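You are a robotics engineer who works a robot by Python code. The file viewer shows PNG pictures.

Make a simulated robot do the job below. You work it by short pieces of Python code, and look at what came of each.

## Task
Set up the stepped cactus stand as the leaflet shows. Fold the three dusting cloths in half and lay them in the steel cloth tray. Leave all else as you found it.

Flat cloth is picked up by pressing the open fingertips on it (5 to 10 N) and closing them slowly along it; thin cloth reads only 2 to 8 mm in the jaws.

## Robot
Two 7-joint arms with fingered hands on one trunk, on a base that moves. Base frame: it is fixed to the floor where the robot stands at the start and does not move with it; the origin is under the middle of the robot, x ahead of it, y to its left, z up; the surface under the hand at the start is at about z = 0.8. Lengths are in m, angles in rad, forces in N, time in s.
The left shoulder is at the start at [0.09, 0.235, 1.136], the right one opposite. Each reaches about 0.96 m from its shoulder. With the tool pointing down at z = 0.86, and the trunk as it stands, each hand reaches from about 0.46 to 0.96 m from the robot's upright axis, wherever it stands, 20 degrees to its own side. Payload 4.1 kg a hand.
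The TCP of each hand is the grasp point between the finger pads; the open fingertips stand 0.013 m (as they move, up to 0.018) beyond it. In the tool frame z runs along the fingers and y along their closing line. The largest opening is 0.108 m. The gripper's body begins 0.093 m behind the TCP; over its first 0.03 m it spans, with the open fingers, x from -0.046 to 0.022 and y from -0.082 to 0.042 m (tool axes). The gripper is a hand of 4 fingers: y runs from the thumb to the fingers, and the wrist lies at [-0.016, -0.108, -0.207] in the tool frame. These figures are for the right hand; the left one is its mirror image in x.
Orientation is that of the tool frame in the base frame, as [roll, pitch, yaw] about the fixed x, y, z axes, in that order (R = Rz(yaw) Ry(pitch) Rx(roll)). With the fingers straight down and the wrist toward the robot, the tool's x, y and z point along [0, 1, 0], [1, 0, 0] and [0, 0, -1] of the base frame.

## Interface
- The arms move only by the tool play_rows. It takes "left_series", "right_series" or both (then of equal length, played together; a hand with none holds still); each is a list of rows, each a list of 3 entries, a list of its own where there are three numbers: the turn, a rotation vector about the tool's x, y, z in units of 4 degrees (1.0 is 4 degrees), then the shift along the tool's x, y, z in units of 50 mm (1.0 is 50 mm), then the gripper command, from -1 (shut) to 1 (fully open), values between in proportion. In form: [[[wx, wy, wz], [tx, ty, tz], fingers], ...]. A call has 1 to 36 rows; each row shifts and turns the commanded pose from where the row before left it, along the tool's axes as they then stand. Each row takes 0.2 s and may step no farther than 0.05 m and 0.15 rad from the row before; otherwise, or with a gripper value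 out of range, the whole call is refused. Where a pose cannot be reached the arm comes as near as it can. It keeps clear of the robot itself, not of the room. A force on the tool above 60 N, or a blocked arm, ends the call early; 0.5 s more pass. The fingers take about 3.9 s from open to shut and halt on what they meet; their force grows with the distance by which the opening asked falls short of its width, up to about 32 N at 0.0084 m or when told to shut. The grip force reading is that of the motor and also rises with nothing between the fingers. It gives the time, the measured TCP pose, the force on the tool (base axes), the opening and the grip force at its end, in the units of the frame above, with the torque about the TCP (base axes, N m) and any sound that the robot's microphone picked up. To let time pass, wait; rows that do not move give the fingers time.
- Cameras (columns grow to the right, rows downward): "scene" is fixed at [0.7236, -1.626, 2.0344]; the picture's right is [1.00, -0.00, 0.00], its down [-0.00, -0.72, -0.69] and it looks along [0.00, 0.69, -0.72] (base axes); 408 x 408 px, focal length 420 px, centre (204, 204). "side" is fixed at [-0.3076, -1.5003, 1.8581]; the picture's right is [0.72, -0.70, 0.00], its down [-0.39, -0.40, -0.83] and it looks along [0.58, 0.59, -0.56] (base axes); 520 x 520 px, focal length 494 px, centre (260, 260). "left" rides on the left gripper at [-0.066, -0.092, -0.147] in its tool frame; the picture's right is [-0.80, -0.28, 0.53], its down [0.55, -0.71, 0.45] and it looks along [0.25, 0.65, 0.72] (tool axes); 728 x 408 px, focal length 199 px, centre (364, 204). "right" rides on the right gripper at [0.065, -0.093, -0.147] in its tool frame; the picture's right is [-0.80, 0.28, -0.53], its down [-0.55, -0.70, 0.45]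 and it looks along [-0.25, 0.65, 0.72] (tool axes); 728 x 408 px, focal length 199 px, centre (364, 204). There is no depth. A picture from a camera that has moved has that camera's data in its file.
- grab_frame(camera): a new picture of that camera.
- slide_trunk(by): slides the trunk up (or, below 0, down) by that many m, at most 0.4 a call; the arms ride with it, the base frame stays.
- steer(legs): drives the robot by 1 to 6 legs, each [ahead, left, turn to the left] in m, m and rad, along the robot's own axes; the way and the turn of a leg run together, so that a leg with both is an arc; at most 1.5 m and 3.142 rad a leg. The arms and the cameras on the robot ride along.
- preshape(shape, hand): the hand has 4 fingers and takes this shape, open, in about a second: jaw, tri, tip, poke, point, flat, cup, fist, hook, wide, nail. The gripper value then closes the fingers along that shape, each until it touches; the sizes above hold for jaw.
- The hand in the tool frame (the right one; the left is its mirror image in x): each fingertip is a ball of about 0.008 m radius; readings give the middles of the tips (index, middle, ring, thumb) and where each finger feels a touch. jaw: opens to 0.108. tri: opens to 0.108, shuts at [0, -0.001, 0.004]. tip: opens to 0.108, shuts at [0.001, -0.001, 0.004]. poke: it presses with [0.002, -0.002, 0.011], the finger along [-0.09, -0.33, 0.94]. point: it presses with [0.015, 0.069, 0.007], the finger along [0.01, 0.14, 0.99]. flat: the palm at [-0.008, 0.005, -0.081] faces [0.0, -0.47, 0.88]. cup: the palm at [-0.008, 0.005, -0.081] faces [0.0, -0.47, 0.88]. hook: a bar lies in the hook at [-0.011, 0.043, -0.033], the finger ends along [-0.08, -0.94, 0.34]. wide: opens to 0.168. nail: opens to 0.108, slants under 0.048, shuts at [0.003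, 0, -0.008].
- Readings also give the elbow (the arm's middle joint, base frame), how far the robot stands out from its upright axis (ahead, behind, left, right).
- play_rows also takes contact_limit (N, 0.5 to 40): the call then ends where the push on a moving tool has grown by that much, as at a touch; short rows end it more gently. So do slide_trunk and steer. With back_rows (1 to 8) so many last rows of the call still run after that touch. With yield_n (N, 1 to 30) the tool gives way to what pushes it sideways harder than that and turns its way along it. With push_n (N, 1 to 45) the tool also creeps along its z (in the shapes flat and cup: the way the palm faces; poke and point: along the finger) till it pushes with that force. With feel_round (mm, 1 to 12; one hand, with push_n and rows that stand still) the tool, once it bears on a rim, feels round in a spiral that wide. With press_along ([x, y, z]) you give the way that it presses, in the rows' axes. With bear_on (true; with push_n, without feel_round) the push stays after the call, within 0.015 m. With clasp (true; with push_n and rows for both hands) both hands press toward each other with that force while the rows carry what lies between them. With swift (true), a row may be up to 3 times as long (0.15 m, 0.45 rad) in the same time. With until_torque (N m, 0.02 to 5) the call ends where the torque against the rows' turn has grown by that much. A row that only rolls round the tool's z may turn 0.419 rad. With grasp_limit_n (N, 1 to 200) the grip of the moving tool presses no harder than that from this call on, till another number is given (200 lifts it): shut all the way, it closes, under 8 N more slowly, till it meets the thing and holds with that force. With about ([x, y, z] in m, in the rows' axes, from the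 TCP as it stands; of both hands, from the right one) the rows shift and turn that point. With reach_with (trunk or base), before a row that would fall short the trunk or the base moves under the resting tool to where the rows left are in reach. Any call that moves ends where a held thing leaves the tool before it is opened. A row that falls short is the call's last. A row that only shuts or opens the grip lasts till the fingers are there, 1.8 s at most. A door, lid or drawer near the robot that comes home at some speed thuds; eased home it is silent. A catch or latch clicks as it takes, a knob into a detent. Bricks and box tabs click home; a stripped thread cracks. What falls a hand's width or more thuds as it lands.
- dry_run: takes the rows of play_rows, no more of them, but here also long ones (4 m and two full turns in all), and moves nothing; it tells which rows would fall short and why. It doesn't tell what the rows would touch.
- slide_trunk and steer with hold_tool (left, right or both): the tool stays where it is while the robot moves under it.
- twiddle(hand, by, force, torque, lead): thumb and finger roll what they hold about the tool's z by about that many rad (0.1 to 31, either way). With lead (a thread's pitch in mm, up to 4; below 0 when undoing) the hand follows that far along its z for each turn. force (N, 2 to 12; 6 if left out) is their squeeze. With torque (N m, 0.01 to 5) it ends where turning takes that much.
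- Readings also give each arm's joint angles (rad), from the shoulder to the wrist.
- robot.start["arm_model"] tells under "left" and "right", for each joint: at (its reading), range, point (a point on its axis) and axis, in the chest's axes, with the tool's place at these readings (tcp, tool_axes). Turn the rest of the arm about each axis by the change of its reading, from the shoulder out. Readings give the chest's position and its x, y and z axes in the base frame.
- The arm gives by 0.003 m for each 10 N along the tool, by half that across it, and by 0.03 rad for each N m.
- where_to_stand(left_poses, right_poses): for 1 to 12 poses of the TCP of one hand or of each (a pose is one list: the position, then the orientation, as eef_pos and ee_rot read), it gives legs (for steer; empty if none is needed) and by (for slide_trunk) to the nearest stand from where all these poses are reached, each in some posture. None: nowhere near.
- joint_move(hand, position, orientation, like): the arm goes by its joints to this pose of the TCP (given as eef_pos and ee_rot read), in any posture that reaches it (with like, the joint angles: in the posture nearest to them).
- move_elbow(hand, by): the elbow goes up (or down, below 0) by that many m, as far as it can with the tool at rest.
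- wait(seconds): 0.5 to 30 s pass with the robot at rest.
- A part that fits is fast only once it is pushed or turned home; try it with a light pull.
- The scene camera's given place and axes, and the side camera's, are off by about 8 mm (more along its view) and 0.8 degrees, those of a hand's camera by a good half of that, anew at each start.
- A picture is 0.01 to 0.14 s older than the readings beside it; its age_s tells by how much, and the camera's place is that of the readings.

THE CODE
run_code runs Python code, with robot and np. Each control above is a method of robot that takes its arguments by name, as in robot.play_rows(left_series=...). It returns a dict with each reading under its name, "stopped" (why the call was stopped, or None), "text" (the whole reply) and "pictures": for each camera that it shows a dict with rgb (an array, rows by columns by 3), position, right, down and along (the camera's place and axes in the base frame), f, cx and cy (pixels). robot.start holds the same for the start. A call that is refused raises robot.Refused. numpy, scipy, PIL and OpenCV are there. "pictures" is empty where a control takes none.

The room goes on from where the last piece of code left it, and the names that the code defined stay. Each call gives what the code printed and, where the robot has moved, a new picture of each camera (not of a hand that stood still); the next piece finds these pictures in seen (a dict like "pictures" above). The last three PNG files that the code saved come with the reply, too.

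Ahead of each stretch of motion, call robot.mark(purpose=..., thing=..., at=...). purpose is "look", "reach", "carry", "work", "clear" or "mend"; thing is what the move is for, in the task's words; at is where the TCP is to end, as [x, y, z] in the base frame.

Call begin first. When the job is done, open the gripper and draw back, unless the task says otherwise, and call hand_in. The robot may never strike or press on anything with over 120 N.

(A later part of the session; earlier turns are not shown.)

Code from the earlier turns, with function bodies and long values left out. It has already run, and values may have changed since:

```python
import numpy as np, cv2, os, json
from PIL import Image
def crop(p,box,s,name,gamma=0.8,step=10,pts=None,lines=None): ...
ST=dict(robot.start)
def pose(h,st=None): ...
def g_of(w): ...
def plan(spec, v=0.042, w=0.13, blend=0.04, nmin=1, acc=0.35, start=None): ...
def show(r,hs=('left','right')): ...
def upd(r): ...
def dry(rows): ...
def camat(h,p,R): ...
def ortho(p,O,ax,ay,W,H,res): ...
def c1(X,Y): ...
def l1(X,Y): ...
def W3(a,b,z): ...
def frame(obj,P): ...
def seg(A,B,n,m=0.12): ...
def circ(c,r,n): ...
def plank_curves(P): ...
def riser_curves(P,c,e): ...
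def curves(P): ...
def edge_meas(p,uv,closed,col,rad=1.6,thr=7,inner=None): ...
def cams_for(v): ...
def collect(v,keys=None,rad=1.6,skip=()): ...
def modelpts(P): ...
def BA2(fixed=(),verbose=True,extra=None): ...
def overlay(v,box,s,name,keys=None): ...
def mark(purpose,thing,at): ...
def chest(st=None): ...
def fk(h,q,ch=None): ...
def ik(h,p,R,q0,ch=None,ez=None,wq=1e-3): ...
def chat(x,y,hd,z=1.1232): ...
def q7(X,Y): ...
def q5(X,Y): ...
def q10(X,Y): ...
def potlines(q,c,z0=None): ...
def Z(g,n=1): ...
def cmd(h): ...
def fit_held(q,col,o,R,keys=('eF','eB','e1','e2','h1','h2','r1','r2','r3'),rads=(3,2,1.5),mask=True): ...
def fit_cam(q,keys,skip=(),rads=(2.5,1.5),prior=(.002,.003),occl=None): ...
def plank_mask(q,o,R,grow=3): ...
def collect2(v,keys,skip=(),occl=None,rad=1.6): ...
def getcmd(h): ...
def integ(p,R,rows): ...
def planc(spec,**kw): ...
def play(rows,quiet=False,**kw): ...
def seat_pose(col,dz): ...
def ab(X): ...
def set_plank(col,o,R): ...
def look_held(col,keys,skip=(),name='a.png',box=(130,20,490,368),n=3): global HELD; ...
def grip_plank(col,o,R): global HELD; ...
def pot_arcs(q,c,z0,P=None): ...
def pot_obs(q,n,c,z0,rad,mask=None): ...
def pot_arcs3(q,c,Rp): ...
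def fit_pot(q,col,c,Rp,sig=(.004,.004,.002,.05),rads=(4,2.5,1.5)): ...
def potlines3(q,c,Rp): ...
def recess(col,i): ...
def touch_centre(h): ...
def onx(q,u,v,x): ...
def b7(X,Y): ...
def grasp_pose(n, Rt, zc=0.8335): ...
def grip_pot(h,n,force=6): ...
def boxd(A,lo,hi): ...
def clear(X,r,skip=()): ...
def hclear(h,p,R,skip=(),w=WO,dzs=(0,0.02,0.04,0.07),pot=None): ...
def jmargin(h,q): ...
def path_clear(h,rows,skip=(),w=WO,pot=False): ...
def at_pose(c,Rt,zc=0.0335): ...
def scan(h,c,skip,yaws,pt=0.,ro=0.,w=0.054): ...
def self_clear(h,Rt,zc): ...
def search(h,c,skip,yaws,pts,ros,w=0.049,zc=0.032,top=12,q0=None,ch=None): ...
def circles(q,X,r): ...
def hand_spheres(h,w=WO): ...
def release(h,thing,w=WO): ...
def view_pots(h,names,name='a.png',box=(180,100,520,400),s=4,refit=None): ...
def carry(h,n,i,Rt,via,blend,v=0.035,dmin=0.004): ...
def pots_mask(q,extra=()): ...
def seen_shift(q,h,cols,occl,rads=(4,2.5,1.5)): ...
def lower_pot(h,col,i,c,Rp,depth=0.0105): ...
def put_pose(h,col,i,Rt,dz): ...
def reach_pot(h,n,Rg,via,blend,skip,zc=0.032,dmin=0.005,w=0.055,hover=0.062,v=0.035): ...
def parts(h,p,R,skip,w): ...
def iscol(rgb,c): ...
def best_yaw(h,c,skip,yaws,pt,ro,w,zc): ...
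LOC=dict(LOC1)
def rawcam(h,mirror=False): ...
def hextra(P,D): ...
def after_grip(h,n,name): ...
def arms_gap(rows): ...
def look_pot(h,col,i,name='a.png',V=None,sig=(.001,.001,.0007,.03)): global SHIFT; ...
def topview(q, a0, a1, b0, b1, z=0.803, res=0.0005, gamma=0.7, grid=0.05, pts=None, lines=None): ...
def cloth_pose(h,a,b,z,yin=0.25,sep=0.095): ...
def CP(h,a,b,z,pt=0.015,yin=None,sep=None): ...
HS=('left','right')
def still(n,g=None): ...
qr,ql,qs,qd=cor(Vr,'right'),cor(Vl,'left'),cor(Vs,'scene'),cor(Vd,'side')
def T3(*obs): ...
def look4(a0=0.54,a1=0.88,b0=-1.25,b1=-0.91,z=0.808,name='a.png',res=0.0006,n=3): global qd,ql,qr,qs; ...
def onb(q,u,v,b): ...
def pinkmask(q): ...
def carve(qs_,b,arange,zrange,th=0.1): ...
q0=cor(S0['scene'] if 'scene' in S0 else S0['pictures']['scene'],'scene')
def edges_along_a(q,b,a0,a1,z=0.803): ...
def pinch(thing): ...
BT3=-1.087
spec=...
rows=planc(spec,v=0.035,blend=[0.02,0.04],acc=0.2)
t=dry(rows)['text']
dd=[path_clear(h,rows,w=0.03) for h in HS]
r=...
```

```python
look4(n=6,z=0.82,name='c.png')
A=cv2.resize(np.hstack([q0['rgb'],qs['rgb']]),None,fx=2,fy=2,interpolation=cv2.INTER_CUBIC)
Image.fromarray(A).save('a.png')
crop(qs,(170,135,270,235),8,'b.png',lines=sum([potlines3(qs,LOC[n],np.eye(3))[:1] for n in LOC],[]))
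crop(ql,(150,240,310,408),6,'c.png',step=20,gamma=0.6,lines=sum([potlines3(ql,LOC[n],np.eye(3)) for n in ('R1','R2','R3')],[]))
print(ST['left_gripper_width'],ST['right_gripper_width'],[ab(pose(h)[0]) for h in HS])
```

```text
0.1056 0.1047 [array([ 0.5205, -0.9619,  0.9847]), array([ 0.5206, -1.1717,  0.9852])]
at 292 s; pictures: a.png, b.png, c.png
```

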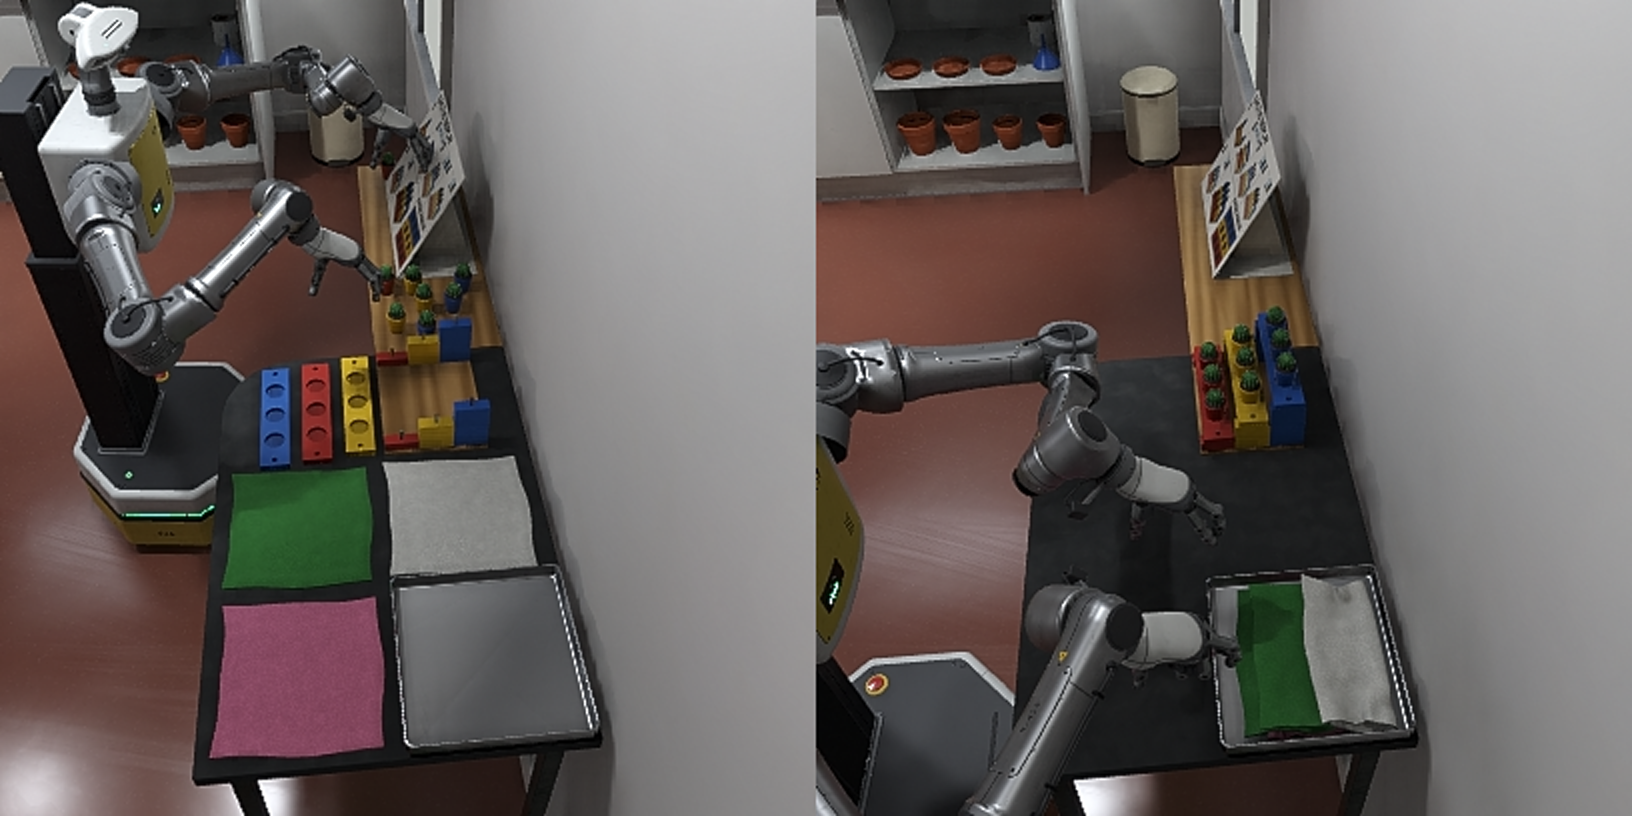

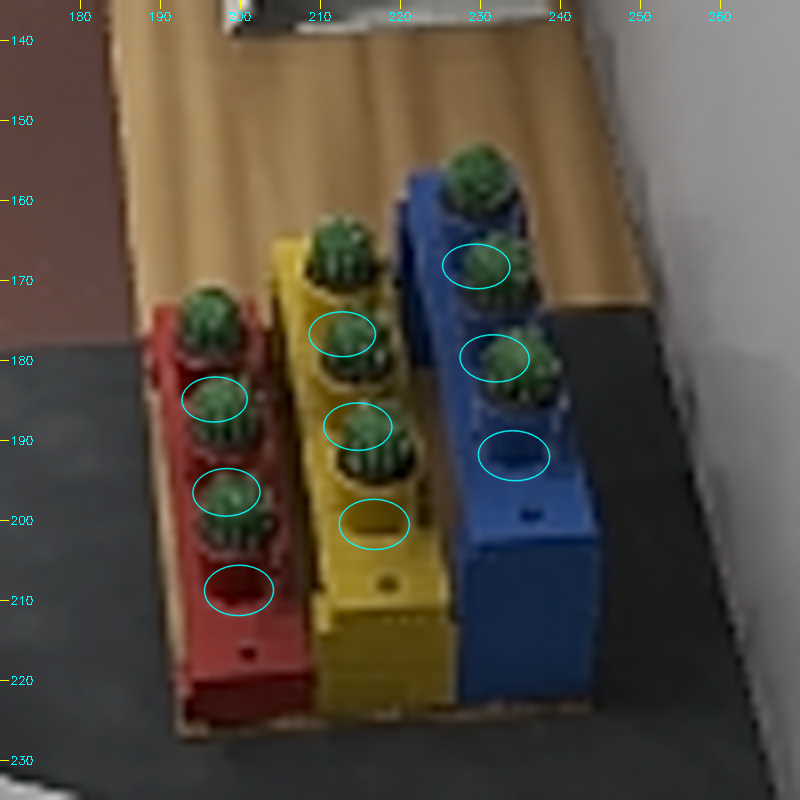

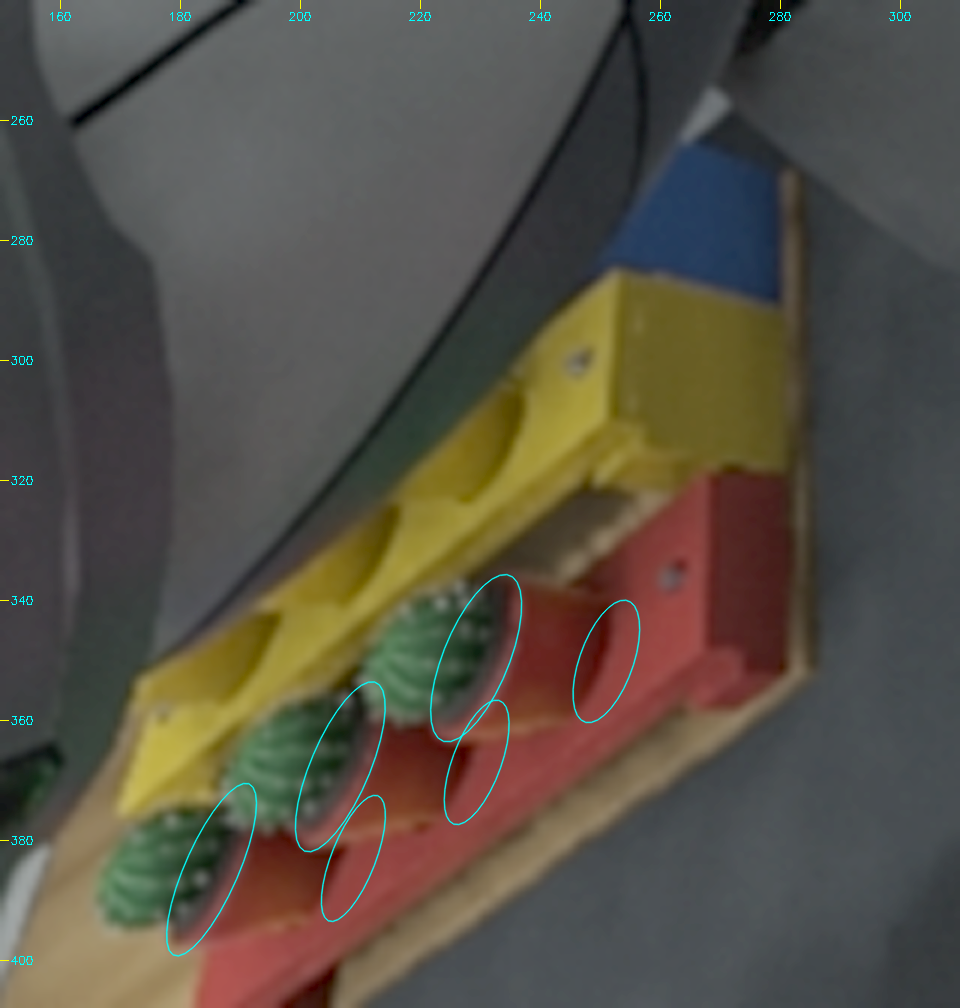

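Request:
hand_in()

```text
Handed in.
```

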